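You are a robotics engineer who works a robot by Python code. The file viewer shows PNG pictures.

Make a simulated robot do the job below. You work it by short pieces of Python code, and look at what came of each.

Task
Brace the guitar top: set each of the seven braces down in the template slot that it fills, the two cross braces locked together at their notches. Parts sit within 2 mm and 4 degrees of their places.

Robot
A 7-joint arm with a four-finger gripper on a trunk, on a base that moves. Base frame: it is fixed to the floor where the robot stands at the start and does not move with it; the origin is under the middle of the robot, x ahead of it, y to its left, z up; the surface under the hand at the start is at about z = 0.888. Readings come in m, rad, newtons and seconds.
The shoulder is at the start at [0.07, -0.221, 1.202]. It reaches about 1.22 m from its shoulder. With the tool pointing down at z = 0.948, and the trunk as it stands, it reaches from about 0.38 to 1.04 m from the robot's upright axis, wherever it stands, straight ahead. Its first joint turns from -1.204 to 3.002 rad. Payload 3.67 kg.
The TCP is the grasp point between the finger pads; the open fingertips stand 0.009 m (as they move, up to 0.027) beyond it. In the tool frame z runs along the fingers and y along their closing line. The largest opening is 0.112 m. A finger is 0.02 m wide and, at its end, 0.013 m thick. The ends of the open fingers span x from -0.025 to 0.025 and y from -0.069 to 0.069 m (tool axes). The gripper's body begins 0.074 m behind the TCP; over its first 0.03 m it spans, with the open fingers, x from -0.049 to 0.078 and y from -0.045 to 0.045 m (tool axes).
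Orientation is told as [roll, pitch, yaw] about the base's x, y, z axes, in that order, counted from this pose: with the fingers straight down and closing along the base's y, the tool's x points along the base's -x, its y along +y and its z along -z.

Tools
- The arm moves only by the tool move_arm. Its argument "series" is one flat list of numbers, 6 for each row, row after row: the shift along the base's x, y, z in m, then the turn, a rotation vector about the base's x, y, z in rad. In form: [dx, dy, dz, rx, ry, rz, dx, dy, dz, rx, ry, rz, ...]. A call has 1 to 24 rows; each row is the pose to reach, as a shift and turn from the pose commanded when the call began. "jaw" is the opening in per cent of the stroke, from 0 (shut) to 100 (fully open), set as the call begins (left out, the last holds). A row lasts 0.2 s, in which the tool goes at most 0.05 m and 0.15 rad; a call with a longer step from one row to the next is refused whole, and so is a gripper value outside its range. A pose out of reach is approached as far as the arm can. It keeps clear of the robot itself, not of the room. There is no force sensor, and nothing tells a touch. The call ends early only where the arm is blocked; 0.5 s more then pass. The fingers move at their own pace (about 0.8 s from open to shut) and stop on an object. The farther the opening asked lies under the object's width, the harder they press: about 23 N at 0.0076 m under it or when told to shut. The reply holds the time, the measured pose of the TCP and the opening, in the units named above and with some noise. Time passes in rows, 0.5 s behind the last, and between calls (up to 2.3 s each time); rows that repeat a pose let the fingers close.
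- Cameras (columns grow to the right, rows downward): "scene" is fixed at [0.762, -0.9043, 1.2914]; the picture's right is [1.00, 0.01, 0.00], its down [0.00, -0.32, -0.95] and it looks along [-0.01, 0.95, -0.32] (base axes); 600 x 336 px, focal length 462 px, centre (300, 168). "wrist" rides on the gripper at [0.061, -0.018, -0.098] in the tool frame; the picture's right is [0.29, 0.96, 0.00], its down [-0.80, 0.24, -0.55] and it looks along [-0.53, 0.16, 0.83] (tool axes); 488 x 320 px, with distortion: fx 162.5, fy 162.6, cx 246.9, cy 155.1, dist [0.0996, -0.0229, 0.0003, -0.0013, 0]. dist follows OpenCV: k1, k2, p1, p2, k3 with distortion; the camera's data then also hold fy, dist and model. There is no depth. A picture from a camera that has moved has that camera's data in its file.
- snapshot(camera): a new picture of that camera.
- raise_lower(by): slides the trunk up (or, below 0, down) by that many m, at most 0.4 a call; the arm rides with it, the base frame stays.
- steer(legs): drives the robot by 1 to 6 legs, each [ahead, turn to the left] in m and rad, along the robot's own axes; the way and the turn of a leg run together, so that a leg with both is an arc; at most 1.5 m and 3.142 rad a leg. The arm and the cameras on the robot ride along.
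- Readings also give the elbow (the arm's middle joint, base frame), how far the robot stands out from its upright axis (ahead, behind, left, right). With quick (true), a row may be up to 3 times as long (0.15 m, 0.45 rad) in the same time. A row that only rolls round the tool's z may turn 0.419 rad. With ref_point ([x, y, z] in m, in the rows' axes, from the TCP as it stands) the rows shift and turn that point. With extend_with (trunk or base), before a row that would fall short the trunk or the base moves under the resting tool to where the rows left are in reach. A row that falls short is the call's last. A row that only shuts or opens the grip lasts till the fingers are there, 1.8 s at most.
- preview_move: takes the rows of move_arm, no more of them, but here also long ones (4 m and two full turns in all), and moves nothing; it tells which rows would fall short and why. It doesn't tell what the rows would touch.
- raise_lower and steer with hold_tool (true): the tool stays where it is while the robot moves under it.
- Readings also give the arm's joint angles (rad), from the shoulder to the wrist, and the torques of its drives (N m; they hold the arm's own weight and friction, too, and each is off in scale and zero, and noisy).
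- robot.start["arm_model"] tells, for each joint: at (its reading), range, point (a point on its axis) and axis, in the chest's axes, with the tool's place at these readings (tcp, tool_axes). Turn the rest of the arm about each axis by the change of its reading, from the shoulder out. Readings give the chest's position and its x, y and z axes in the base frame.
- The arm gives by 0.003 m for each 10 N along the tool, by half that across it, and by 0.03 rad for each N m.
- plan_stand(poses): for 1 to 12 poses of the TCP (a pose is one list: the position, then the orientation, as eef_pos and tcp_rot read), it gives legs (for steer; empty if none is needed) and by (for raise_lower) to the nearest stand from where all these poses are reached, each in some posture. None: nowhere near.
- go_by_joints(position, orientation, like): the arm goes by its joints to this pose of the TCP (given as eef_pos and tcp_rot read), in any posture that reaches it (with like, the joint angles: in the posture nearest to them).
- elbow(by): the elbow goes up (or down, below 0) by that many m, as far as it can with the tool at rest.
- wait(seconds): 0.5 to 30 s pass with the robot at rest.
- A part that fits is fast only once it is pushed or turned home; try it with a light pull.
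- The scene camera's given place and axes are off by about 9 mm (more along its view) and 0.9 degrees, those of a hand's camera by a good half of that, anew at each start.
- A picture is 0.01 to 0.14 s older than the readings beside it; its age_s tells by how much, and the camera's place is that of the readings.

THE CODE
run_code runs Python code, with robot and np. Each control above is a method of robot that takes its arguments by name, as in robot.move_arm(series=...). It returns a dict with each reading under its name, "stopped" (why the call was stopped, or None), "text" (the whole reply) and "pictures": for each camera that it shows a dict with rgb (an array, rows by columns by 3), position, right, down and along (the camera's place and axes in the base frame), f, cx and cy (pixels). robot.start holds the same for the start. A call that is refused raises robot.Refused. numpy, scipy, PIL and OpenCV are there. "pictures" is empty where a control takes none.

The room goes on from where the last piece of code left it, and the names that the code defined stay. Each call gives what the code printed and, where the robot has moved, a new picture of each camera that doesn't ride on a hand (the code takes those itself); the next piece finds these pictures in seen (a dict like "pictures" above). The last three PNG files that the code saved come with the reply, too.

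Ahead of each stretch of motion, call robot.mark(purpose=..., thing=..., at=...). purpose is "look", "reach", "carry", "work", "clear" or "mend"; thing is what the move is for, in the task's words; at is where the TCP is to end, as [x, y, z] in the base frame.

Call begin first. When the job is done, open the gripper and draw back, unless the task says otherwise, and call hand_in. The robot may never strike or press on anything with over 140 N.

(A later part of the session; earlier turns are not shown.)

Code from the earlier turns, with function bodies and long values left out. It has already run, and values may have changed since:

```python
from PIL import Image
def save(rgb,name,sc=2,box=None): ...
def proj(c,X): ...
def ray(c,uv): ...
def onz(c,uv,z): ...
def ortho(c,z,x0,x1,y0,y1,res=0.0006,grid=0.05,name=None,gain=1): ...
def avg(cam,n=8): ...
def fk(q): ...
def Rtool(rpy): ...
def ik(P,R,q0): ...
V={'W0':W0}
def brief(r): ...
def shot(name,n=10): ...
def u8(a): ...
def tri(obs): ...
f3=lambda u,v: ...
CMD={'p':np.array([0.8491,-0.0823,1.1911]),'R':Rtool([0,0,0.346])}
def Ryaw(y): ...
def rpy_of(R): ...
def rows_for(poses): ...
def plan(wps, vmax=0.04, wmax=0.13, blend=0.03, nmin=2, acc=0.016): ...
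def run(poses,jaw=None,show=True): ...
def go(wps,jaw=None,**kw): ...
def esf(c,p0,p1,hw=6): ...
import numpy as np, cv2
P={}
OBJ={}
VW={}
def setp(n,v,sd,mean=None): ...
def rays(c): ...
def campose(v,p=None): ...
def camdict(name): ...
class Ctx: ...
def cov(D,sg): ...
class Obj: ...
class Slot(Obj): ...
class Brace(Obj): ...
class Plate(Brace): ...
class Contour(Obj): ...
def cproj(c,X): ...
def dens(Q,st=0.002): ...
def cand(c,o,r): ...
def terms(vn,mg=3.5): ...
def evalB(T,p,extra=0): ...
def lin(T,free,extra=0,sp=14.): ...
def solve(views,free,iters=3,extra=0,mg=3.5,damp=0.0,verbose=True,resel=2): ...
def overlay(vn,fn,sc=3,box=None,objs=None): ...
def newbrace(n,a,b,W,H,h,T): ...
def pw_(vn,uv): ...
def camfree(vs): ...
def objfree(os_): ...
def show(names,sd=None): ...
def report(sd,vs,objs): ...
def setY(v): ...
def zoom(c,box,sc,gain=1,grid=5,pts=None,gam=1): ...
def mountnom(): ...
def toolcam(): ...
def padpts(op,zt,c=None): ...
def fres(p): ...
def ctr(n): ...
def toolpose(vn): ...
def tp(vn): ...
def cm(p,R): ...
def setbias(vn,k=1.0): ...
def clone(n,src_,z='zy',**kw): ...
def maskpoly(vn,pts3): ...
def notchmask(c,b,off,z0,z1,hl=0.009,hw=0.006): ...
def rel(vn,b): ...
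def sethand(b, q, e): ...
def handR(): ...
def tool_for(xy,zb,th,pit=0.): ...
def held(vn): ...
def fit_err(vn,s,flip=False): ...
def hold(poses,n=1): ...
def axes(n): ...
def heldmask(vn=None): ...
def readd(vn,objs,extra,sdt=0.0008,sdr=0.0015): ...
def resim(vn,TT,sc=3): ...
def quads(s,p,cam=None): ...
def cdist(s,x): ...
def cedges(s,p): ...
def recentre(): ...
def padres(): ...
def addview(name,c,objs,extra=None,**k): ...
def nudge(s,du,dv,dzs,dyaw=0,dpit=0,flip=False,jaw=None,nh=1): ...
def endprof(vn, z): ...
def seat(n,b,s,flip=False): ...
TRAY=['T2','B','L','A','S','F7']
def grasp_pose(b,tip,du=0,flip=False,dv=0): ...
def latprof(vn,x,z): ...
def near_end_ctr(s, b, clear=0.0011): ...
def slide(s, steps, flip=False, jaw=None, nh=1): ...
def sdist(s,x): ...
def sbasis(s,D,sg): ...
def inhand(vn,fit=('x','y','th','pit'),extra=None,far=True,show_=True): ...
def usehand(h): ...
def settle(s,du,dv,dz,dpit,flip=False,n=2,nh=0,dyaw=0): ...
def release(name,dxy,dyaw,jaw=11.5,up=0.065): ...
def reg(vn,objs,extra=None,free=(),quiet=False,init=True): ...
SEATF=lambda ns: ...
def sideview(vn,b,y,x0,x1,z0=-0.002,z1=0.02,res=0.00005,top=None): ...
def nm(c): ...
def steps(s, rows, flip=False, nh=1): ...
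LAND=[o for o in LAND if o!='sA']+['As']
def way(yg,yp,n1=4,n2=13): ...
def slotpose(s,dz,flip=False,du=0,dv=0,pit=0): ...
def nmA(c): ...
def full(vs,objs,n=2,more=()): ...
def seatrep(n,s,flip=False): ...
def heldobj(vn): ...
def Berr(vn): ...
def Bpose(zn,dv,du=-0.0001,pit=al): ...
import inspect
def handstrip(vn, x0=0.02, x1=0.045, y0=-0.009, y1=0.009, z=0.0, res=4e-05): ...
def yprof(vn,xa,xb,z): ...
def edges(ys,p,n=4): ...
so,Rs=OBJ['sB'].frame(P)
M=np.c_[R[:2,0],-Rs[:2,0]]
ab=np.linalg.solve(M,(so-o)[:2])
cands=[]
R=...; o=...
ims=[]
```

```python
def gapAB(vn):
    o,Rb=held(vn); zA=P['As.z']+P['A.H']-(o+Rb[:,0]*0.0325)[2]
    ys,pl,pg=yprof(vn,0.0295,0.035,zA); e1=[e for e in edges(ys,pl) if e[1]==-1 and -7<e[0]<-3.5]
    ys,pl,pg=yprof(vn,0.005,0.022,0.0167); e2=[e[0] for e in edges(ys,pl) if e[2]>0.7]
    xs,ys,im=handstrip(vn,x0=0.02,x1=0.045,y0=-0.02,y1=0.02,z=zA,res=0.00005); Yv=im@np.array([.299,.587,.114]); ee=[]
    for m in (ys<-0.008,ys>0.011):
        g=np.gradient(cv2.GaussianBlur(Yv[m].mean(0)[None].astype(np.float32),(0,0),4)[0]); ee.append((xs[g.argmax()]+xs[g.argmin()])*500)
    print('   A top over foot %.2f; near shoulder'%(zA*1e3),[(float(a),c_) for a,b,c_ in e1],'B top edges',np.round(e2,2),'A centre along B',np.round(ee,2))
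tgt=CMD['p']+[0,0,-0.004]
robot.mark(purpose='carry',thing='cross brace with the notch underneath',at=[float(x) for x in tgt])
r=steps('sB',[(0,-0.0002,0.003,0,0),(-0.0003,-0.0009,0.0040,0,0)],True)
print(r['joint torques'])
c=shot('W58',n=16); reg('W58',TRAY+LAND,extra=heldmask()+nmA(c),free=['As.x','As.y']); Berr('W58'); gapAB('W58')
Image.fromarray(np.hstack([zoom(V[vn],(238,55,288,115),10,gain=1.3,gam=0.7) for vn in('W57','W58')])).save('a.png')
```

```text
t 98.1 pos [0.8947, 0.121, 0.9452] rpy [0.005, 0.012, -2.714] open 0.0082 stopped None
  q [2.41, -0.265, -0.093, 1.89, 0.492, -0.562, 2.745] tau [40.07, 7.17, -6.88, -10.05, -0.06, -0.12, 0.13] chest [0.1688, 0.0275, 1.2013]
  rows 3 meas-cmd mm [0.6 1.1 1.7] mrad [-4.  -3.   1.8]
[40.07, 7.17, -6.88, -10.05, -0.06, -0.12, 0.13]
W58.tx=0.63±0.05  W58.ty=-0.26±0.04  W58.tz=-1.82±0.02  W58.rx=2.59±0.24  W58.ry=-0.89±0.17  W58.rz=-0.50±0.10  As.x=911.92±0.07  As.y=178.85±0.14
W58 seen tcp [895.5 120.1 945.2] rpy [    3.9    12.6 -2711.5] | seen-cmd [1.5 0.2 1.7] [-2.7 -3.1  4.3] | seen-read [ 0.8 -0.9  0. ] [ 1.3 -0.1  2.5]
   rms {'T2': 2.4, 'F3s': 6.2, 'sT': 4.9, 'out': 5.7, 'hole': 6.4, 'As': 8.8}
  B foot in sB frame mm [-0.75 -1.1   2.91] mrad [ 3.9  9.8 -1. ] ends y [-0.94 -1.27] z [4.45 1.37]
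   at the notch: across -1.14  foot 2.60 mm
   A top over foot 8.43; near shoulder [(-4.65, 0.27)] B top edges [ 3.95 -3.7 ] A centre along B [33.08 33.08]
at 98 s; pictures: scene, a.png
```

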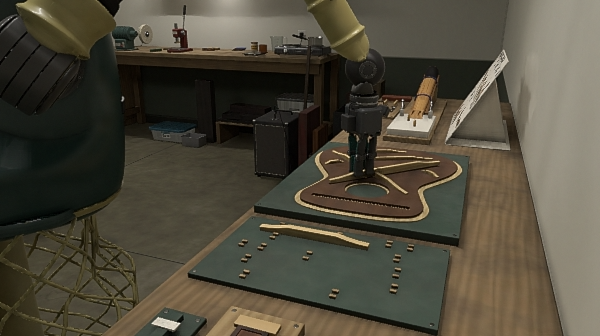

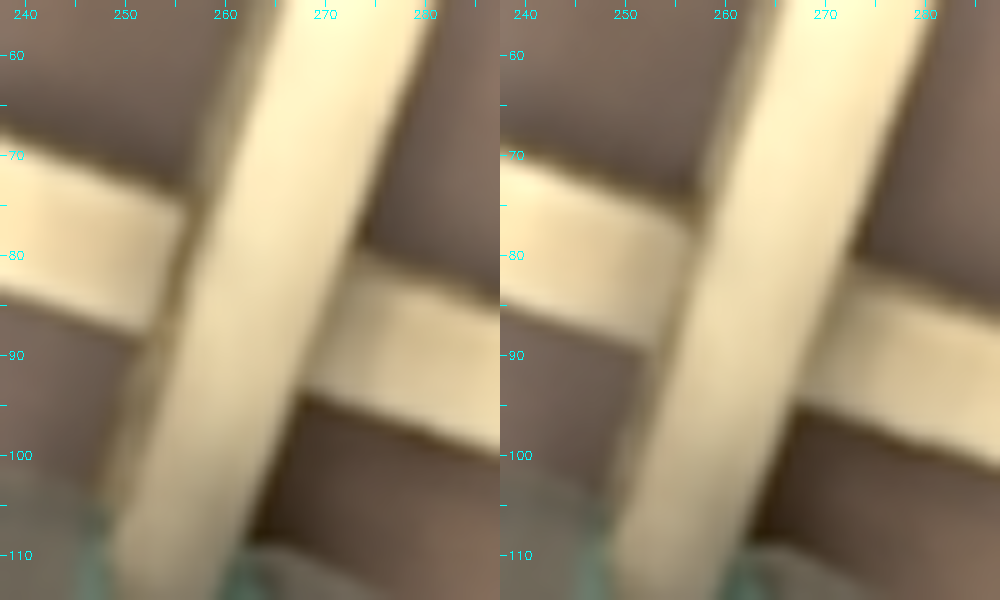

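```python
r=steps('sB',[(0.0005,0,-0.0002,0,0),(0.0005,0,-0.0016,0,0)],True)
c=shot('W59',n=16); reg('W59',TRAY+LAND,extra=heldmask()+nmA(c),free=['As.x','As.y']); Berr('W59'); gapAB('W59')
Image.fromarray(np.hstack([zoom(V[vn],(238,55,288,115),10,gain=1.3,gam=0.7) for vn in('W58','W59')])).save('a.png')
```

```text
t 98.8 pos [0.8942, 0.1189, 0.9436] rpy [0.004, 0.015, -2.712] open 0.0082 stopped None
  q [2.41, -0.262, -0.093, 1.895, 0.494, -0.553, 2.742] tau [37.76, 8.13, -6.02, -8.96, -0.06, 0.12, 0.08] chest [0.1683, 0.0276, 1.2014]
  rows 3 meas-cmd mm [ 0.6 -0.8  1.7] mrad [-1.9 -5.3  3.8]
W59.tx=-0.26±0.05  W59.ty=-0.79±0.04  W59.tz=-2.02±0.02  W59.rx=-0.64±0.25  W59.ry=-0.89±0.17  W59.rz=-1.06±0.10  As.x=911.79±0.06  As.y=178.59±0.12
W59 seen tcp [895.1 119.1 945. ] rpy [    3.8    15.9 -2711.5] | seen-cmd [ 1.4 -0.7  3.1] [-1.3 -6.1  4.3] | seen-read [0.9 0.2 1.4] [ 0.5 -0.7  0.5]
   rms {'T2': 2.2, 'F3s': 5.4, 'sT': 4.6, 'sB': 1.7, 'out': 5.8, 'hole': 5.7, 'As': 9.7}
  B foot in sB frame mm [-0.01 -0.37  2.93] mrad [ 3.8 13.1 -1. ] ends y [-0.21 -0.53] z [4.99 0.87]
   at the notch: across -0.40  foot 2.50 mm
   A top over foot 8.52; near shoulder [(-4.9, 0.45)] B top edges [ 3.95 -3.7 ] A centre along B [32.58 32.55]
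at 99 s; pictures: scene, a.png
```

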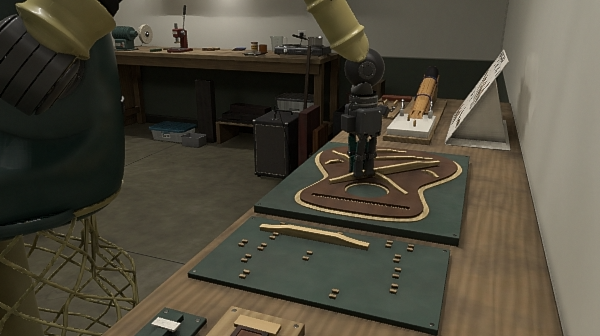

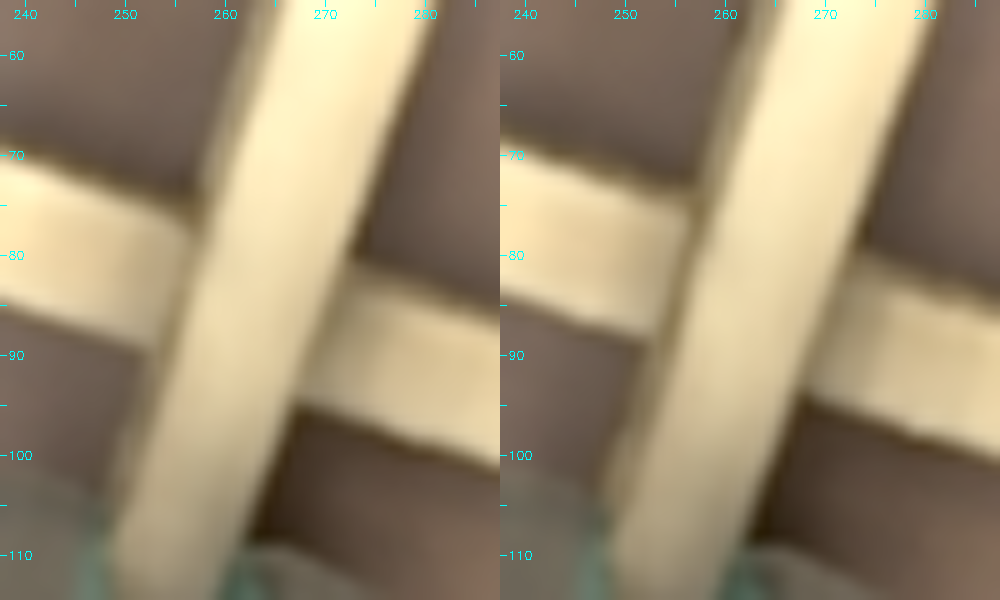

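```python
r=steps('sB',[(0,-0.0003,0,0,0),(0,-0.0006,0,0,0),(0,-0.0008,0,0,0)],True,nh=0)
c=shot('W60',n=16); reg('W60',TRAY+LAND,extra=heldmask()+nmA(c),free=['As.x','As.y']); Berr('W60'); gapAB('W60')
Image.fromarray(np.hstack([zoom(V[vn],(238,55,288,115),10,gain=1.3,gam=0.7) for vn in('W59','W60')])).save('a.png')
```

```text
t 99.5 pos [0.8946, 0.1192, 0.9436] rpy [0.006, 0.016, -2.714] open 0.0082 stopped None
  q [2.41, -0.264, -0.093, 1.894, 0.496, -0.553, 2.744] tau [37.34, 7.34, -4.94, -9.47, -0.01, 0.03, -0.03] chest [0.1684, 0.0274, 1.2013]
  rows 3 meas-cmd mm [ 1.3 -1.3  1.7] mrad [-3.3 -7.1  1.8]
W60.tx=-0.38±0.05  W60.ty=-0.27±0.04  W60.tz=-1.72±0.02  W60.rx=0.93±0.25  W60.ry=-0.39±0.17  W60.rz=-0.91±0.10  As.x=911.86±0.05  As.y=178.60±0.11
W60 seen tcp [895.  119.2 944.9] rpy [    5.4    18.1 -2713. ] | seen-cmd [ 1.7 -1.3  3. ] [-1.8 -8.7  2.8] | seen-read [ 0.4 -0.   1.3] [ 1.4 -1.6  1. ]
   rms {'T2': 2.7, 'F3s': 5.4, 'sT': 5.2, 'sB': 1.6, 'out': 5.7, 'hole': 5.6, 'As': 9.7}
  B foot in sB frame mm [-0.11 -0.32  3.02] mrad [ 5.4 15.3 -2.6] ends y [ 0.09 -0.72] z [5.42 0.61]
   at the notch: across -0.40  foot 2.52 mm
   A top over foot 8.50; near shoulder [(-4.8, 0.45)] B top edges [ 3.95 -3.7 ] A centre along B [32.58 32.53]
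at 100 s; pictures: scene, a.png
```

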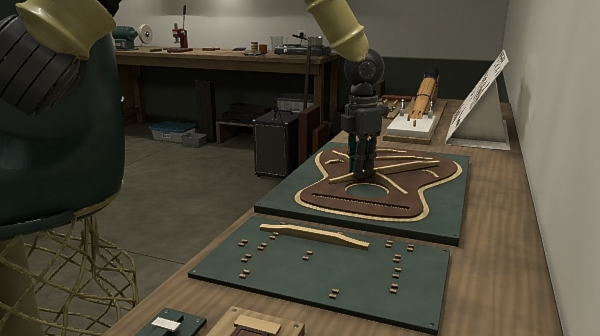

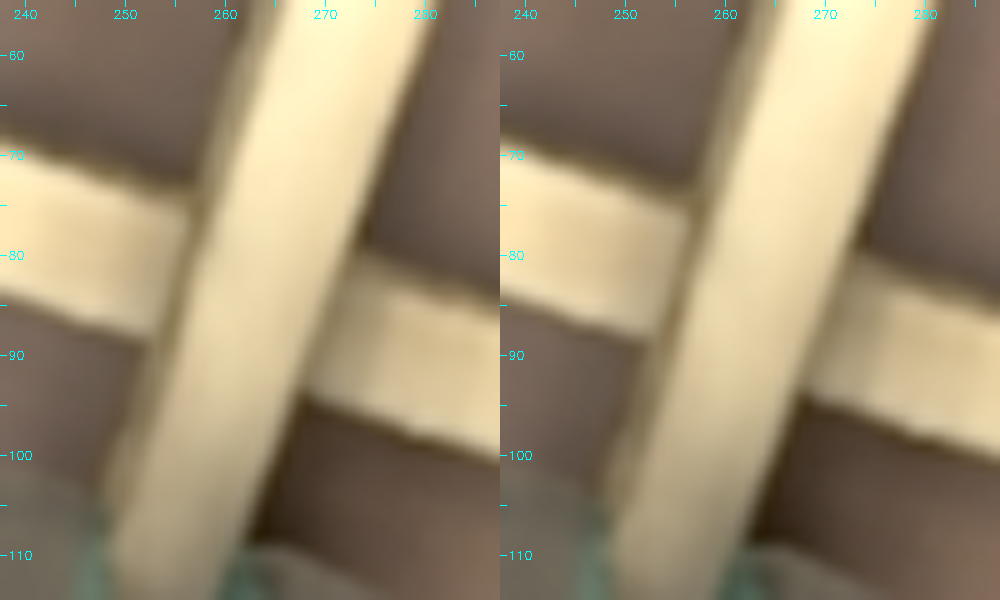

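```python
r=steps('sB',[(0.0001,-0.0002,0.0004,0,0),(0.0001,-0.0004,0.0006,0,0)],True,nh=0)
c=shot('W61',n=16); reg('W61',TRAY+LAND,extra=heldmask()+nmA(c),free=['As.x','As.y']); Berr('W61'); gapAB('W61')
Image.fromarray(np.hstack([zoom(V[vn],(238,55,288,115),10,gain=1.3,gam=0.7) for vn in('W60','W61')])).save('a.png')
```

```text
t 100.1 pos [0.8942, 0.1203, 0.9438] rpy [0.006, 0.015, -2.714] open 0.0082 stopped None
  q [2.412, -0.265, -0.093, 1.895, 0.496, -0.555, 2.745] tau [38.23, 6.48, -5.33, -9.84, 0.11, -0.21, 0.09] chest [0.1687, 0.0273, 1.2013]
  rows 2 meas-cmd mm [ 1.2 -0.5  1.3] mrad [-3.7 -6.2  1.8]
W61.tx=0.85±0.05  W61.ty=0.75±0.04  W61.tz=0.35±0.02  W61.rx=2.26±0.25  W61.ry=2.10±0.17  W61.rz=0.20±0.10  As.x=911.81±0.06  As.y=178.64±0.12
W61 seen tcp [895.  119.3 944.9] rpy [    5.2    17.9 -2713.1] | seen-cmd [ 2.  -1.5  2.4] [-1.8 -8.5  2.7] | seen-read [ 0.8 -1.   1.1] [ 1.9 -2.3  0.9]
   rms {'T2': 2.5, 'F3s': 5.4, 'sT': 4.9, 'sB': 1.5, 'out': 5.6, 'hole': 5.8, 'As': 8.5}
  B foot in sB frame mm [-0.12 -0.4   3.04] mrad [ 5.2 15.1 -2.6] ends y [ 0.02 -0.81] z [5.42 0.66]
   at the notch: across -0.48  foot 2.55 mm
   A top over foot 8.47; near shoulder [(-4.8, 0.44)] B top edges [ 3.95 -3.7 ] A centre along B [32.65 32.58]
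at 100 s; pictures: scene, a.png
```

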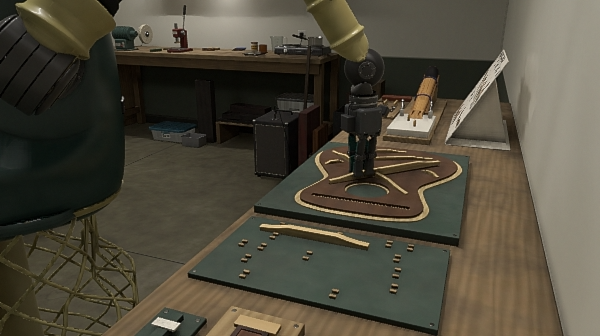

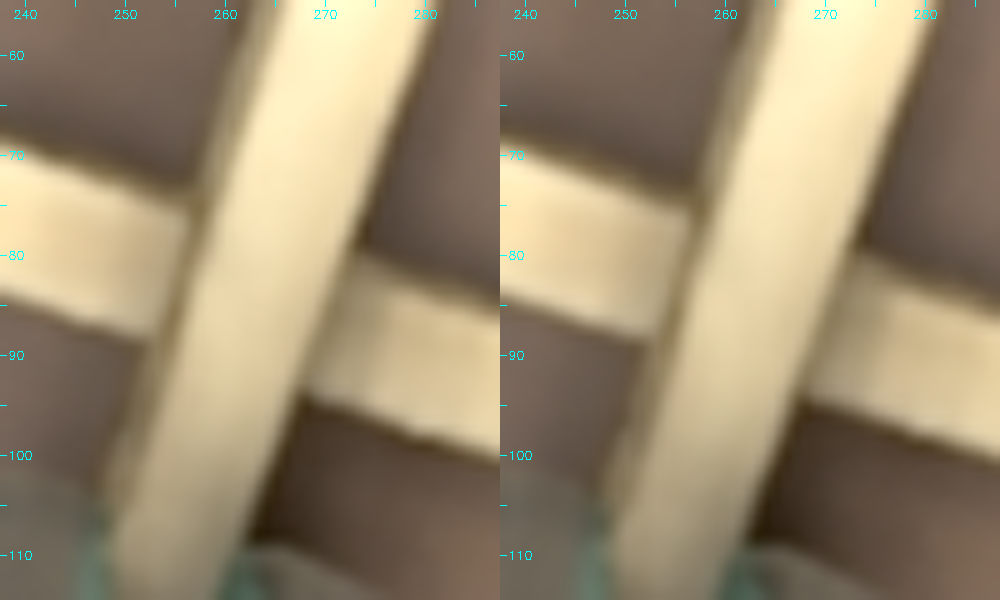

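```python
r=steps('sB',[(0,-0.0003,0,0,0),(0,-0.0006,0,0,0),(0,-0.0009,-0.0001,0,0)],True,nh=0)
c=shot('W62',n=16); reg('W62',TRAY+LAND,extra=heldmask()+nmA(c),free=['As.x','As.y']); Berr('W62'); gapAB('W62')
Image.fromarray(np.hstack([zoom(V[vn],(238,55,288,115),10,gain=1.3,gam=0.7) for vn in('W61','W62')])).save('a.png')
```

```text
t 100.7 pos [0.894, 0.1206, 0.9438] rpy [0.006, 0.015, -2.714] open 0.0082 stopped None
  q [2.412, -0.267, -0.093, 1.895, 0.496, -0.555, 2.745] tau [38.88, 6.47, -4.11, -9.02, 0.24, -0.41, 0.03] chest [0.1687, 0.0274, 1.2013]
  rows 3 meas-cmd mm [ 1.3 -1.   1.4] mrad [-3.7 -6.2  1.8]
W62.tx=0.62±0.05  W62.ty=0.58±0.04  W62.tz=0.32±0.02  W62.rx=0.22±0.25  W62.ry=1.41±0.18  W62.rz=-0.42±0.10  As.x=911.27±0.06  As.y=178.38±0.12
W62 seen tcp [894.6 119.8 945. ] rpy [    5.     15.6 -2713.2] | seen-cmd [ 1.9 -1.8  2.6] [-2.5 -6.3  2.6] | seen-read [ 0.6 -0.8  1.2] [ 1.1 -0.2  0.8]
   rms {'T2': 2.0, 'F3s': 5.4, 'sT': 3.7, 'out': 5.7, 'hole': 5.6, 'As': 8.9}
  B foot in sB frame mm [ 0.15 -1.04  2.93] mrad [ 5.  12.8 -2.7] ends y [-0.61 -1.47] z [4.94 0.91]
   at the notch: across -1.13  foot 2.51 mm
   A top over foot 8.51; near shoulder [(-4.65, 0.27)] B top edges [ 3.95 -3.7 ] A centre along B [33.03 32.98]
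at 101 s; pictures: scene, a.png
```

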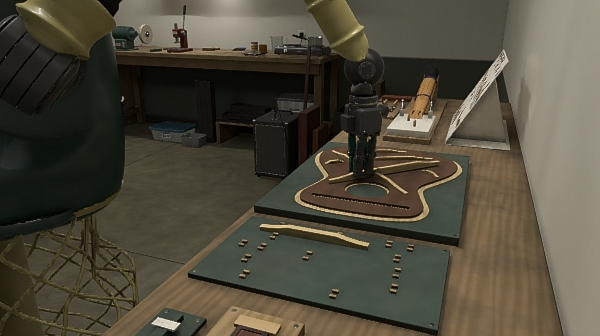

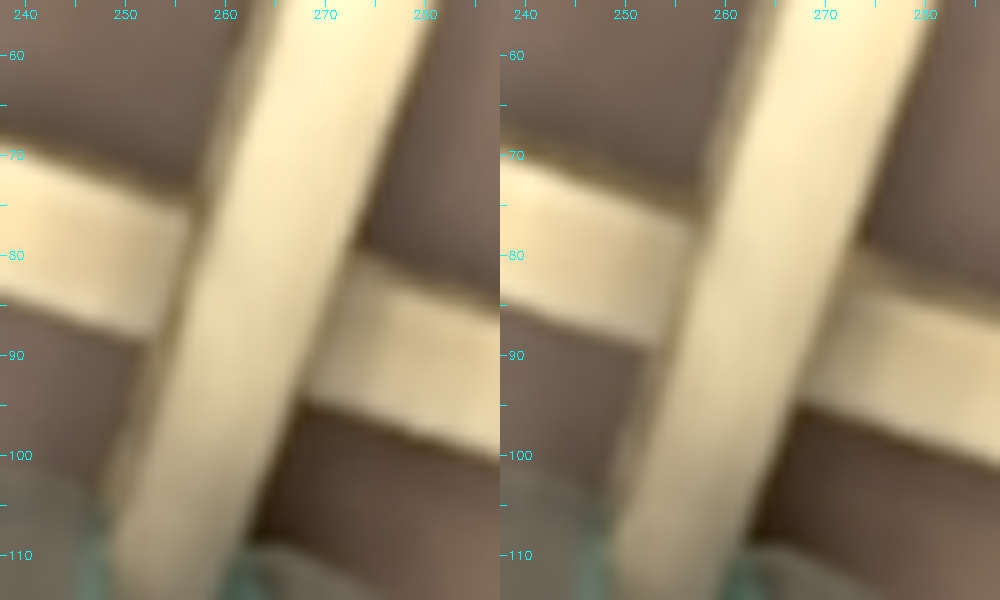

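```python
r=steps('sB',[(0.00015,0.0015,0.0016,0,0),(0.00015,0.00225,0.0027,0,0),(0.00015,0.00225,0.0017,0,0)],True,nh=0)
c=shot('W63',n=16); reg('W63',TRAY+LAND,extra=heldmask()+nmA(c),free=['As.x','As.y']); Berr('W63'); gapAB('W63')
Image.fromarray(np.hstack([zoom(V[vn],(238,55,288,115),10,gain=1.3,gam=0.7) for vn in('W62','W63')])).save('a.png')
```

```text
t 101.6 pos [0.8949, 0.1196, 0.9445] rpy [0.003, 0.011, -2.712] open 0.0082 stopped None
  q [2.41, -0.264, -0.094, 1.892, 0.494, -0.562, 2.744] tau [40.21, 6.82, -7.33, -10.59, -0.03, 0.09, 0.14] chest [0.1688, 0.0276, 1.2013]
  rows 3 meas-cmd mm [1.4 0.1 0.4] mrad [-2.6 -1.3  3.8]
W63.tx=0.10±0.05  W63.ty=0.40±0.04  W63.tz=-1.52±0.02  W63.rx=3.70±0.24  W63.ry=2.05±0.17  W63.rz=-0.88±0.10  As.x=911.72±0.05  As.y=178.91±0.09
W63 seen tcp [894.5 118.9 945.6] rpy [    3.5    11.6 -2711.2] | seen-cmd [ 1.1 -0.6  1.5] [-2.8 -2.   4.6] | seen-read [-0.4 -0.7  1.1] [-0.2 -0.7  0.8]
   rms {'T2': 2.2, 'F3s': 5.4, 'sT': 4.7, 'sB': 1.9, 'out': 6.0, 'hole': 7.3, 'As': 9.7}
  B foot in sB frame mm [ 0.69 -0.46  3.2 ] mrad [ 3.5  8.8 -0.8] ends y [-0.34 -0.58] z [4.58 1.82]
   at the notch: across -0.49  foot 2.92 mm
   A top over foot 8.11; near shoulder [(-5.1, 0.58)] B top edges [ 3.95 -3.7 ] A centre along B [31.8  31.83]
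at 102 s; pictures: scene, a.png
```

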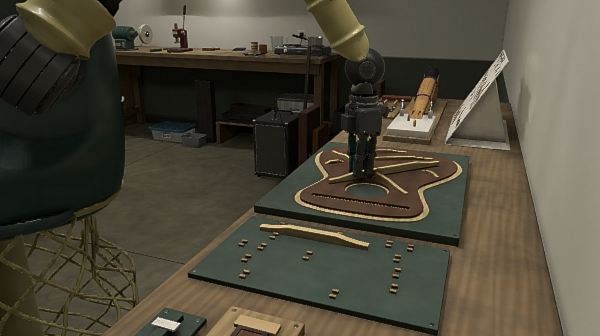

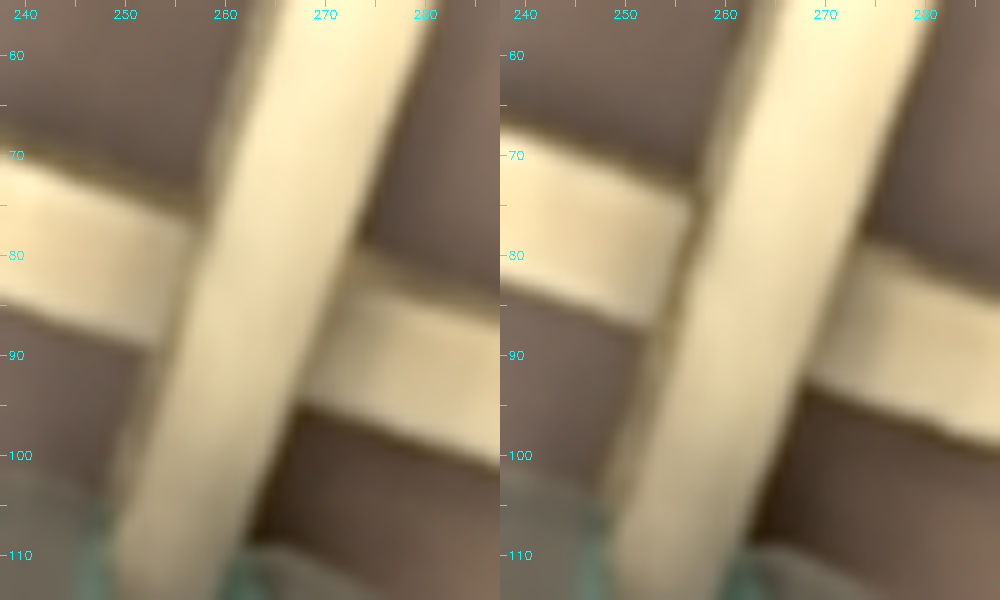

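```python
r=steps('sB',[(-0.00005,-0.00075,0,0,0)],True,nh=0)
c=shot('W64',n=16); reg('W64',TRAY+LAND,extra=heldmask()+nmA(c),free=['As.x','As.y']); Berr('W64'); gapAB('W64')
Image.fromarray(np.hstack([zoom(V[vn],(238,55,288,115),10,gain=1.3,gam=0.7) for vn in('W63','W64')])).save('a.png')
```

```text
t 102.2 pos [0.8949, 0.1195, 0.9436] rpy [0.003, 0.011, -2.712] open 0.0082 stopped None
  q [2.41, -0.265, -0.094, 1.892, 0.494, -0.562, 2.744] tau [40.05, 7.12, -6.41, -10.82, -0.05, 0.24, 0.02] chest [0.1688, 0.0275, 1.2013]
  rows 1 meas-cmd mm [ 1.7 -0.7 -0.5] mrad [-2.6 -1.3  3.8]
W64.tx=1.25±0.05  W64.ty=1.06±0.04  W64.tz=0.09±0.02  W64.rx=3.49±0.25  W64.ry=0.85±0.17  W64.rz=-1.21±0.10  As.x=911.84±0.05  As.y=178.82±0.10
W64 seen tcp [895.  119.2 945.2] rpy [    3.8    11.9 -2711.5] | seen-cmd [ 1.8 -1.   1.1] [-3.  -2.5  4.4] | seen-read [ 0.1 -0.3  1.6] [-0.4 -1.2  0.5]
   rms {'T2': 2.1, 'F3s': 5.3, 'sT': 5.1, 'sB': 1.6, 'out': 5.9, 'hole': 5.3, 'As': 9.0}
  B foot in sB frame mm [ 0.18 -0.51  2.84] mrad [ 3.8  9.1 -1. ] ends y [-0.36 -0.67] z [4.27 1.4 ]
   at the notch: across -0.54  foot 2.54 mm
   A top over foot 8.48; near shoulder [(-4.95, 0.52)] B top edges [ 3.95 -3.7 ] A centre along B [32.25 32.23]
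at 102 s; pictures: scene, a.png
```

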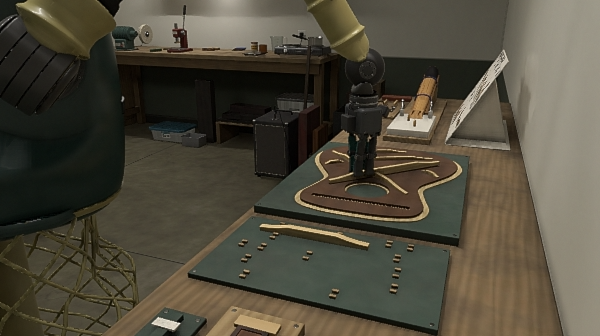

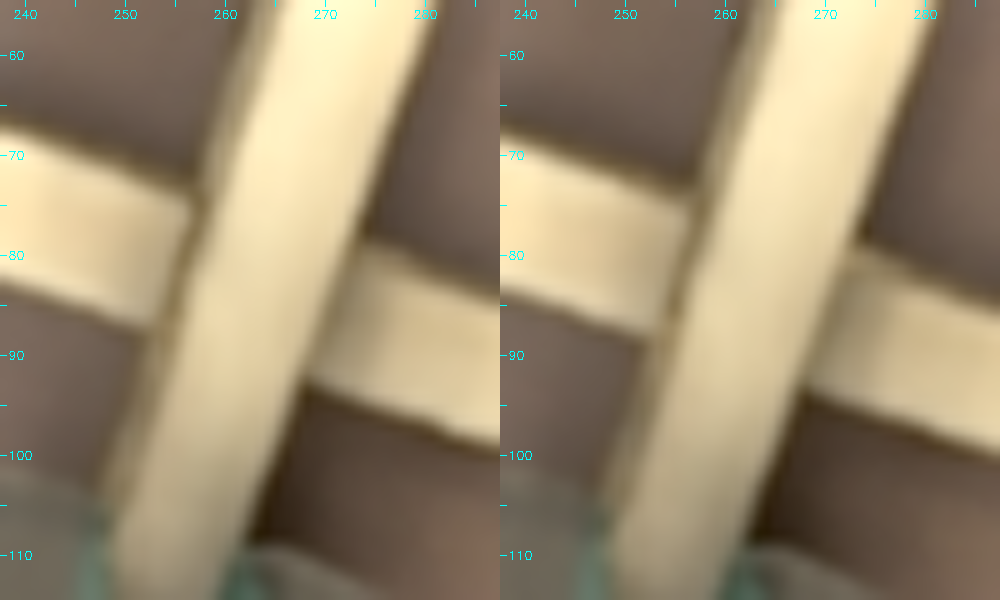

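```python
r=steps('sB',[(0.00015,-0.0006,0,0,0)],True,nh=0)
c=shot('W65',n=16); reg('W65',TRAY+LAND,extra=heldmask()+nmA(c),free=['As.x','As.y']); Berr('W65'); gapAB('W65')
Image.fromarray(np.hstack([zoom(V[vn],(238,55,288,115),10,gain=1.3,gam=0.7) for vn in('W64','W65')])).save('a.png')
```

```text
t 102.7 pos [0.8934, 0.1207, 0.9452] rpy [0.003, 0.011, -2.712] open 0.0082 stopped None
  q [2.41, -0.265, -0.093, 1.894, 0.496, -0.56, 2.744] tau [40.88, 7.13, -6.43, -10.14, -0.01, -0.03, 0.05] chest [0.1688, 0.0275, 1.2013]
  rows 1 meas-cmd mm [0.6 0.  1.1] mrad [-2.6 -1.3  3.8]
W65.tx=-0.82±0.05  W65.ty=-0.59±0.04  W65.tz=0.28±0.02  W65.rx=1.50±0.25  W65.ry=0.56±0.17  W65.rz=0.07±0.09  As.x=911.93±0.05  As.y=178.88±0.10
W65 seen tcp [894.6 119.6 944.8] rpy [    3.7    11.4 -2711.5] | seen-cmd [ 1.8 -1.1  0.7] [-3.1 -2.   4.4] | seen-read [ 1.2 -1.1 -0.4] [-0.5 -0.7  0.5]
   rms {'T2': 2.4, 'F3s': 5.6, 'sT': 4.4, 'out': 5.9, 'hole': 5.9, 'As': 9.4}
  B foot in sB frame mm [ 0.35 -1.01  2.44] mrad [ 3.7  8.6 -1. ] ends y [-0.86 -1.17] z [3.79 1.09]
   at the notch: across -1.05  foot 2.16 mm
   A top over foot 8.86; near shoulder [(-4.65, 0.29)] B top edges [ 3.95 -3.7 ] A centre along B [31.98 31.93]
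at 103 s; pictures: scene, a.png
```

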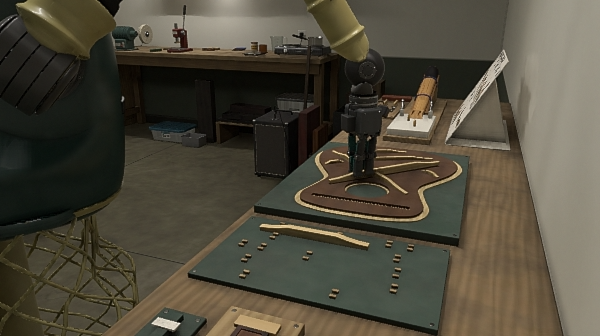

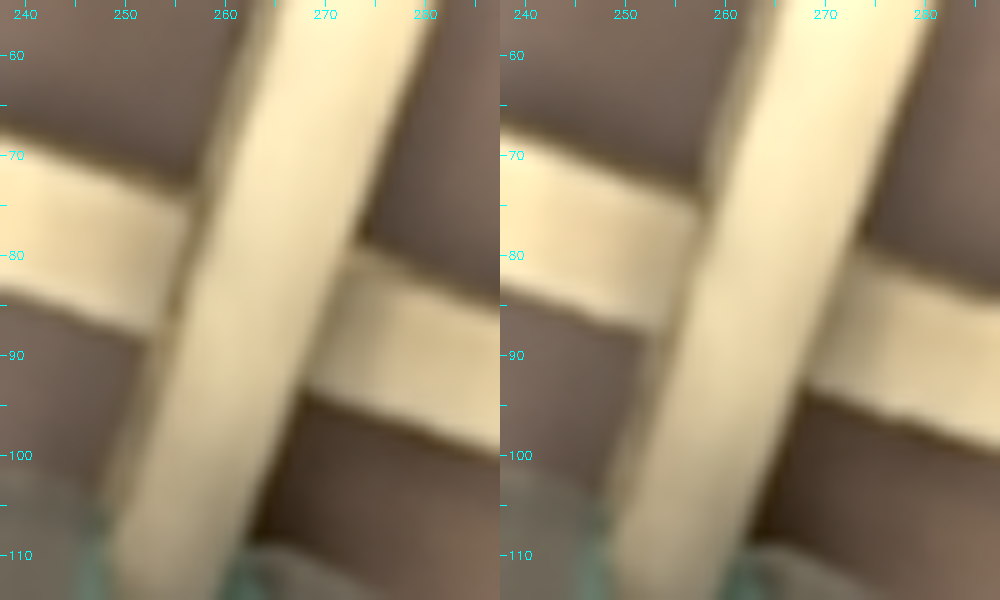

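```python
r=steps('sB',[(0,0.0001,-0.0005,0,0),(-0.0001,0.0008,-0.0008,0,0)],True,nh=0)
c=shot('W66',n=16); reg('W66',TRAY+LAND,extra=heldmask()+nmA(c),free=['As.x','As.y']); Berr('W66'); gapAB('W66')
Image.fromarray(zoom(V['W66'],(200,0,330,215),5,gain=1.3,gam=0.7)).save('a.png')
```

```text
t 103.2 pos [0.8934, 0.1208, 0.9451] rpy [0.003, 0.011, -2.712] open 0.0082 stopped None
  q [2.41, -0.265, -0.093, 1.894, 0.496, -0.56, 2.744] tau [39.93, 7.98, -6.96, -10.28, -0.11, 0.14, 0.04] chest [0.1688, 0.0275, 1.2013]
  rows 2 meas-cmd mm [0.2 0.8 1.8] mrad [-2.6 -1.3  3.8]
W66.tx=-1.15±0.05  W66.ty=-0.16±0.04  W66.tz=0.55±0.02  W66.rx=2.09±0.24  W66.ry=0.69±0.17  W66.rz=0.49±0.09  As.x=911.86±0.07  As.y=178.94±0.14
W66 seen tcp [894.1 119.6 944.7] rpy [    3.9    11.7 -2711.6] | seen-cmd [ 0.9 -0.4  1.4] [-3.1 -2.3  4.3] | seen-read [ 0.7 -1.2 -0.4] [-0.5 -1.   0.4]
   rms {'T2': 2.3, 'F3s': 5.6, 'sT': 4.4, 'out': 6.0, 'hole': 6.4, 'As': 9.9}
  B foot in sB frame mm [ 0.76 -1.21  2.36] mrad [ 3.9  8.9 -1.1] ends y [-1.04 -1.38] z [3.76 0.96]
   at the notch: across -1.25  foot 2.07 mm
   A top over foot 8.96; near shoulder [(-4.7, 0.26)] B top edges [ 3.95 -3.7 ] A centre along B [31.6 31.6]
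at 103 s; pictures: scene, a.png
```

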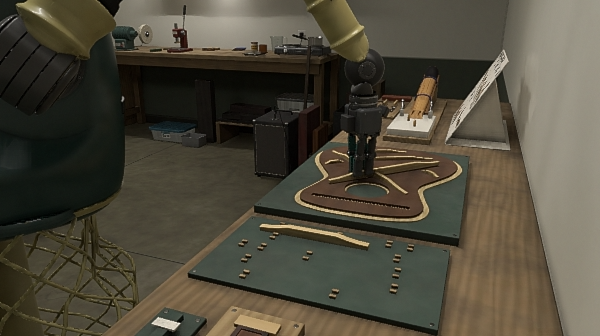

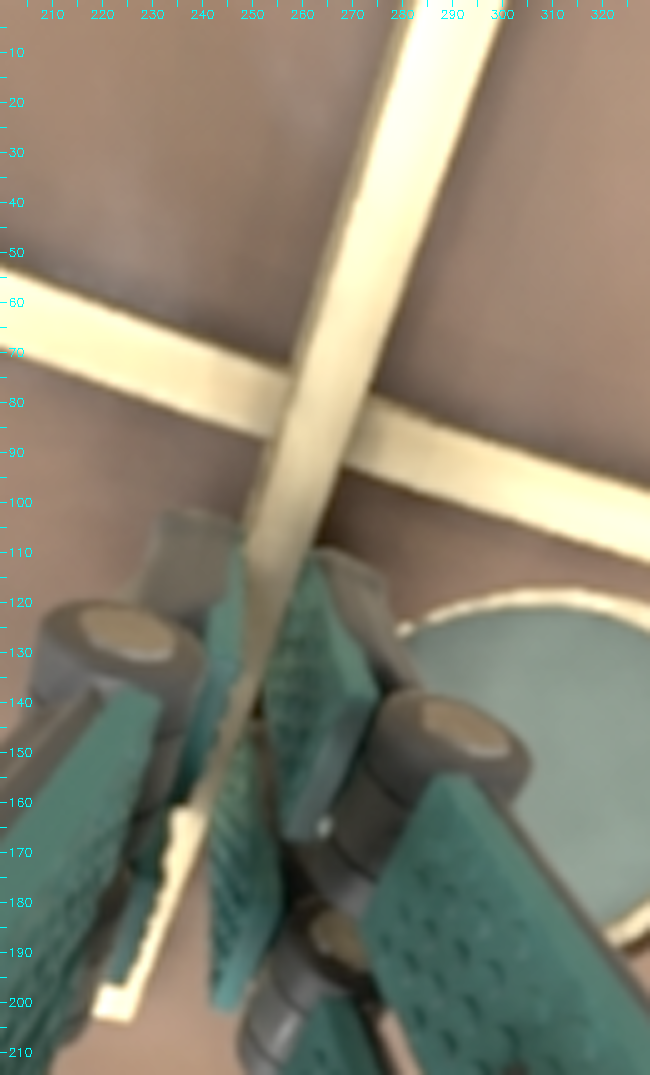

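```python
r=steps('sB',[(-0.0002,0.0007,-0.0002,0,0)],True,nh=0)
c=shot('W67',n=16); reg('W67',TRAY+LAND,extra=heldmask()+nmA(c),free=['As.x','As.y']); Berr('W67'); gapAB('W67')
```

```text
t 103.8 pos [0.8933, 0.1197, 0.943] rpy [0.003, 0.011, -2.712] open 0.0082 stopped None
  q [2.409, -0.264, -0.094, 1.894, 0.494, -0.559, 2.742] tau [39.93, 7.81, -6.91, -10.94, -0.19, 0.05, -0.04] chest [0.1688, 0.0275, 1.2013]
  rows 1 meas-cmd mm [-0.4  0.3 -0.1] mrad [-2.6 -1.3  3.8]
W67.tx=-0.17±0.05  W67.ty=0.63±0.04  W67.tz=-1.13±0.02  W67.rx=0.78±0.25  W67.ry=1.01±0.17  W67.rz=1.00±0.10  As.x=912.05±0.05  As.y=178.48±0.09
W67 seen tcp [894.7 118.4 944. ] rpy [    3.5    11.7 -2711.4] | seen-cmd [ 1.  -1.1  0.9] [-2.8 -2.2  4.4] | seen-read [ 1.4 -1.3  1. ] [-0.2 -0.9  0.6]
   rms {'T2': 2.3, 'F3s': 5.5, 'sT': 4.4, 'sB': 2.1, 'out': 5.9, 'hole': 6.2, 'As': 9.7}
  B foot in sB frame mm [0.79 0.1  1.69] mrad [ 3.5  8.9 -0.9] ends y [ 0.25 -0.04] z [3.1  0.29]
   at the notch: across 0.07  foot 1.40 mm
   A top over foot 9.62; near shoulder [(-5.1, 0.53)] B top edges [ 3.95 -3.7 ] A centre along B [31.58 31.58]
at 104 s; pictures: scene
```

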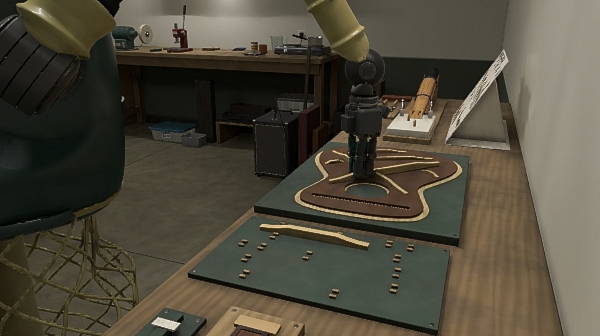

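```python
def slotstrip(vn,s,x0,x1,y0=-0.008,y1=0.008,flip=True,z=0,res=0.00005,xres=0.0002):
    cc=camdict(vn); so,Rs=OBJ[s].frame(P)
    if flip: Rs=Rs@np.diag([-1,-1,1.])
    xs=np.arange(x0,x1,xres); ys=np.arange(y1,y0,-res); X,Y=np.meshgrid(xs,ys); Q=np.stack([X,Y,np.full_like(X,z)],-1)@Rs.T+so
    uv=cproj(cc,Q)[0].astype(np.float32)
    return xs,ys,cv2.remap(cc['rgb'].astype(np.float32),uv[...,0],uv[...,1],cv2.INTER_CUBIC)
ims=[]
for vn in ['W50','W66','W67']:
    xs,ys,im=slotstrip(vn,'sB',-0.06,0.165,res=0.00005,xres=0.00015)
    out=u8(255*(np.maximum(im,0)/255)**0.7*1.2).copy()
    for y in(-0.004475,0.004475):
        v=int((0.008-y)/0.00005)
        for u in range(0,out.shape[1],30): cv2.line(out,(u,v),(u+4,v),(255,0,0))
    for x in (0.15828,):
        u=int((x+0.06)/0.00015); cv2.line(out,(u,0),(u,40),(0,255,255))
    ims.append(out)
Image.fromarray(np.vstack(ims)).save('a.png')
so,Rs=OBJ['sB'].frame(P); Rs=Rs@np.diag([-1,-1,1.])
for vn in ['W50','W66','W67']: print(vn,np.round(Rs.T@(camdict(vn)['position']-so),4))
```

```text
W50 [0.0141 0.0127 0.1844]
W66 [ 0.0173 -0.0182  0.1317]
W67 [ 0.0173 -0.0169  0.1311]
at 104 s; pictures: a.png
```

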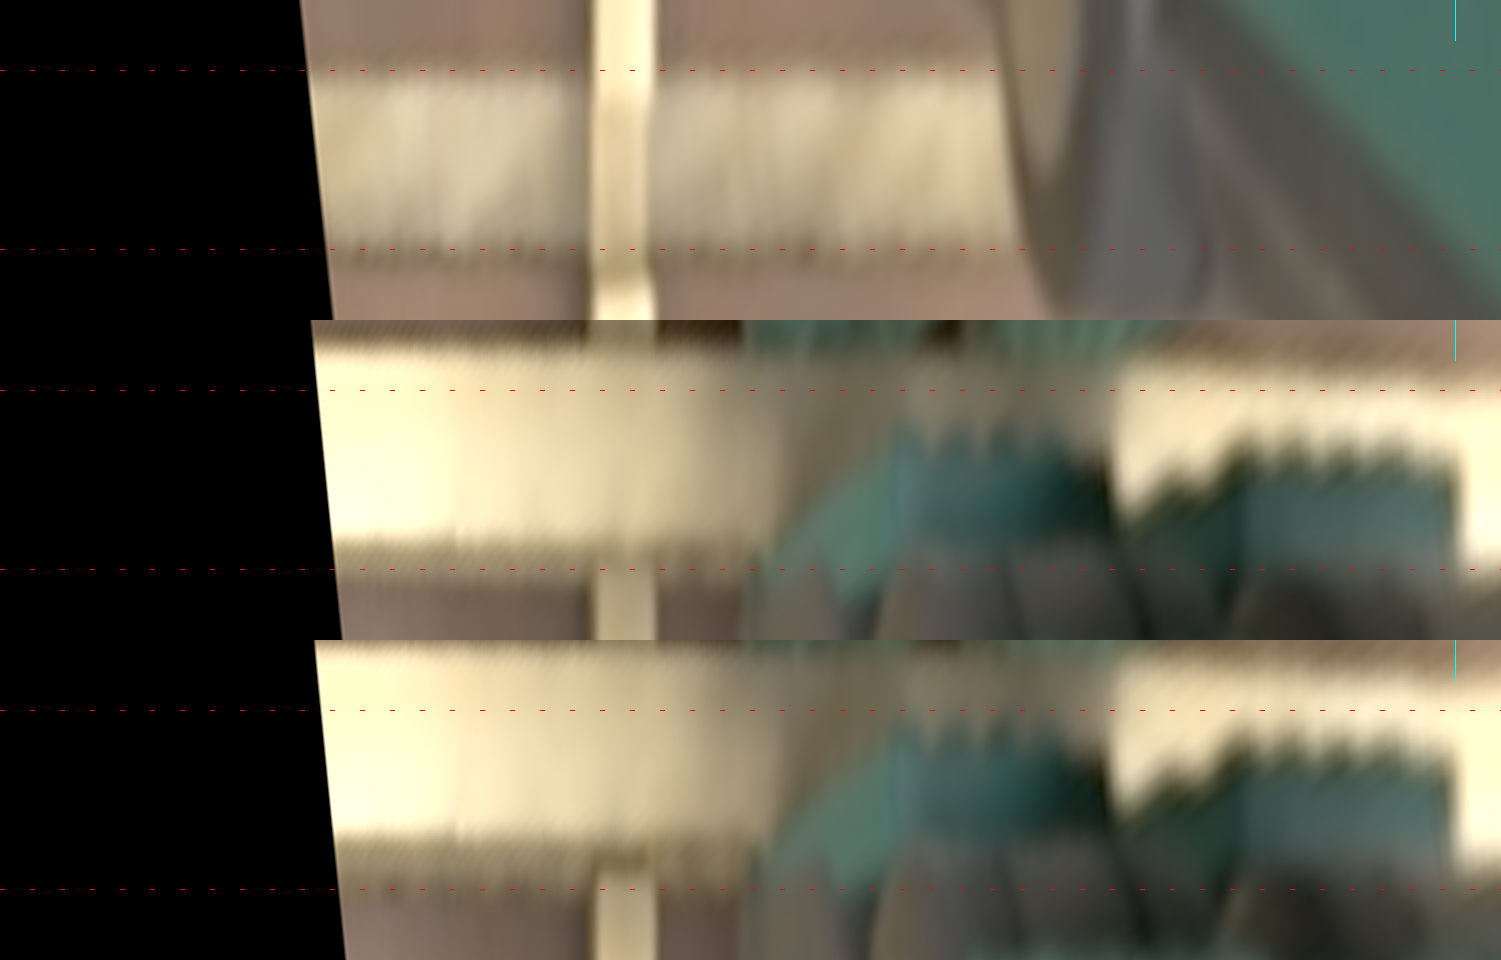

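```python
r=steps('sB',[(-0.0005,-0.0002,-0.0005,0,0),(-0.0005,-0.0003,-0.003,0,0)],True,nh=0)
c=shot('W68',n=16); reg('W68',TRAY+LAND,extra=heldmask()+nmA(c),free=['As.x','As.y']); Berr('W68'); gapAB('W68')
```

```text
t 104.5 pos [0.8948, 0.1198, 0.9401] rpy [0.003, 0.012, -2.71] open 0.0082 stopped None
  q [2.405, -0.262, -0.094, 1.892, 0.496, -0.555, 2.74] tau [39.65, 7.39, -6.79, -10.52, -0.07, 0.14, 0.21] chest [0.1688, 0.0276, 1.2013]
  rows 2 meas-cmd mm [ 0.8 -0.1 -0. ] mrad [-2.2 -2.2  5.8]
W68.tx=0.38±0.05  W68.ty=-0.76±0.04  W68.tz=0.63±0.01  W68.rx=0.05±0.24  W68.ry=-1.10±0.17  W68.rz=-0.27±0.10  As.x=912.20±0.06  As.y=178.29±0.13
W68 seen tcp [895.1 119.1 941.8] rpy [    4.     11.5 -2711.3] | seen-cmd [ 1.1 -0.8  1.7] [-3.3 -2.2  4.5] | seen-read [ 0.3 -0.7  1.7] [-1.1 -0.  -1.3]
   rms {'F3s': 6.0, 'sT': 5.9, 'out': 5.9, 'hole': 5.3, 'As': 8.7}
  B foot in sB frame mm [ 0.07 -0.37 -0.53] mrad [ 4.   8.7 -0.9] ends y [-0.24 -0.51] z [ 0.85 -1.9 ]
   at the notch: across -0.40  foot -0.81 mm
   A top over foot 11.84; near shoulder [(-4.65, 0.4)] B top edges [ 3.95 -3.7 ] A centre along B [32.23 32.23]
at 105 s; pictures: scene
```

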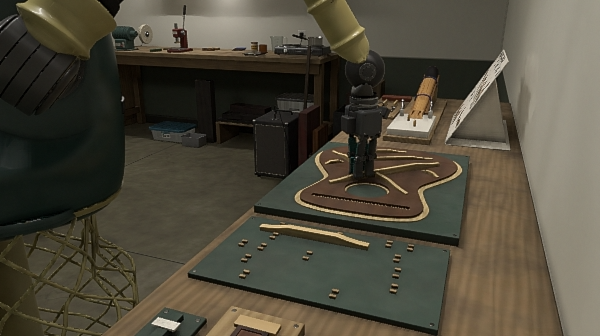

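```python
q,e=fit_err('W68','sB',True)
r=settle('sB',0,0,-(P['dslot']+q[2])-0.0003,-e[1]+0.0005,flip=True,n=3,nh=1)
c=shot('W69',n=16); reg('W69',TRAY+LAND,extra=heldmask()+nmA(c),free=['As.x','As.y']); Berr('W69'); gapAB('W69')
Image.fromarray(zoom(c,(0,0,488,320),3,grid=0)).save('a.png')
s=avg('scene',8); Image.fromarray(zoom(s,(280,125,480,230),7,grid=10)).save('b.png')
```

```text
B foot in sB frame mm [ 0.07 -0.37 -0.53] mrad [ 4.   8.7 -0.9] ends y [-0.24 -0.51] z [ 0.85 -1.9 ]
t 105.4 pos [0.8943, 0.1193, 0.9384] rpy [0.0, 0.018, -2.712] open 0.0082 stopped None
  q [2.4, -0.258, -0.091, 1.894, 0.499, -0.545, 2.737] tau [37.77, 7.0, -5.67, -9.67, 0.02, 0.16, 0.15] chest [0.1683, 0.0275, 1.2014]
  rows 4 meas-cmd mm [-0.  -0.7  3.4] mrad [  6.5 -13.9   3.9]
W69.tx=-1.30±0.04  W69.ty=0.24±0.04  W69.tz=-0.60±0.01  W69.rx=2.19±0.24  W69.ry=1.53±0.16  W69.rz=-1.09±0.09  As.x=912.18±0.06  As.y=178.36±0.12
W69 seen tcp [895.  118.8 938.8] rpy [ 2.0000e-01  1.8000e+01 -2.7111e+03] | seen-cmd [ 0.7 -1.3  3.7] [  6.3 -14.    4.7] | seen-read [ 0.7 -0.5  0.4] [-0.2 -0.1  0.9]
   rms {'F3s': 5.9, 'sT': 4.4, 'out': 5.7, 'hole': 5.9, 'As': 8.4}
  B foot in sB frame mm [ 0.1  -0.28 -3.14] mrad [ 0.2 15.2 -0.6] ends y [-0.18 -0.38] z [-0.75 -5.53]
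   at the notch: across -0.30  foot -3.63 mm
   A top over foot 14.66; near shoulder [(-4.75, 0.56)] B top edges [ 4.  -3.7] A centre along B [32.05 32.08]
at 105 s; pictures: scene, a.png, b.png
```

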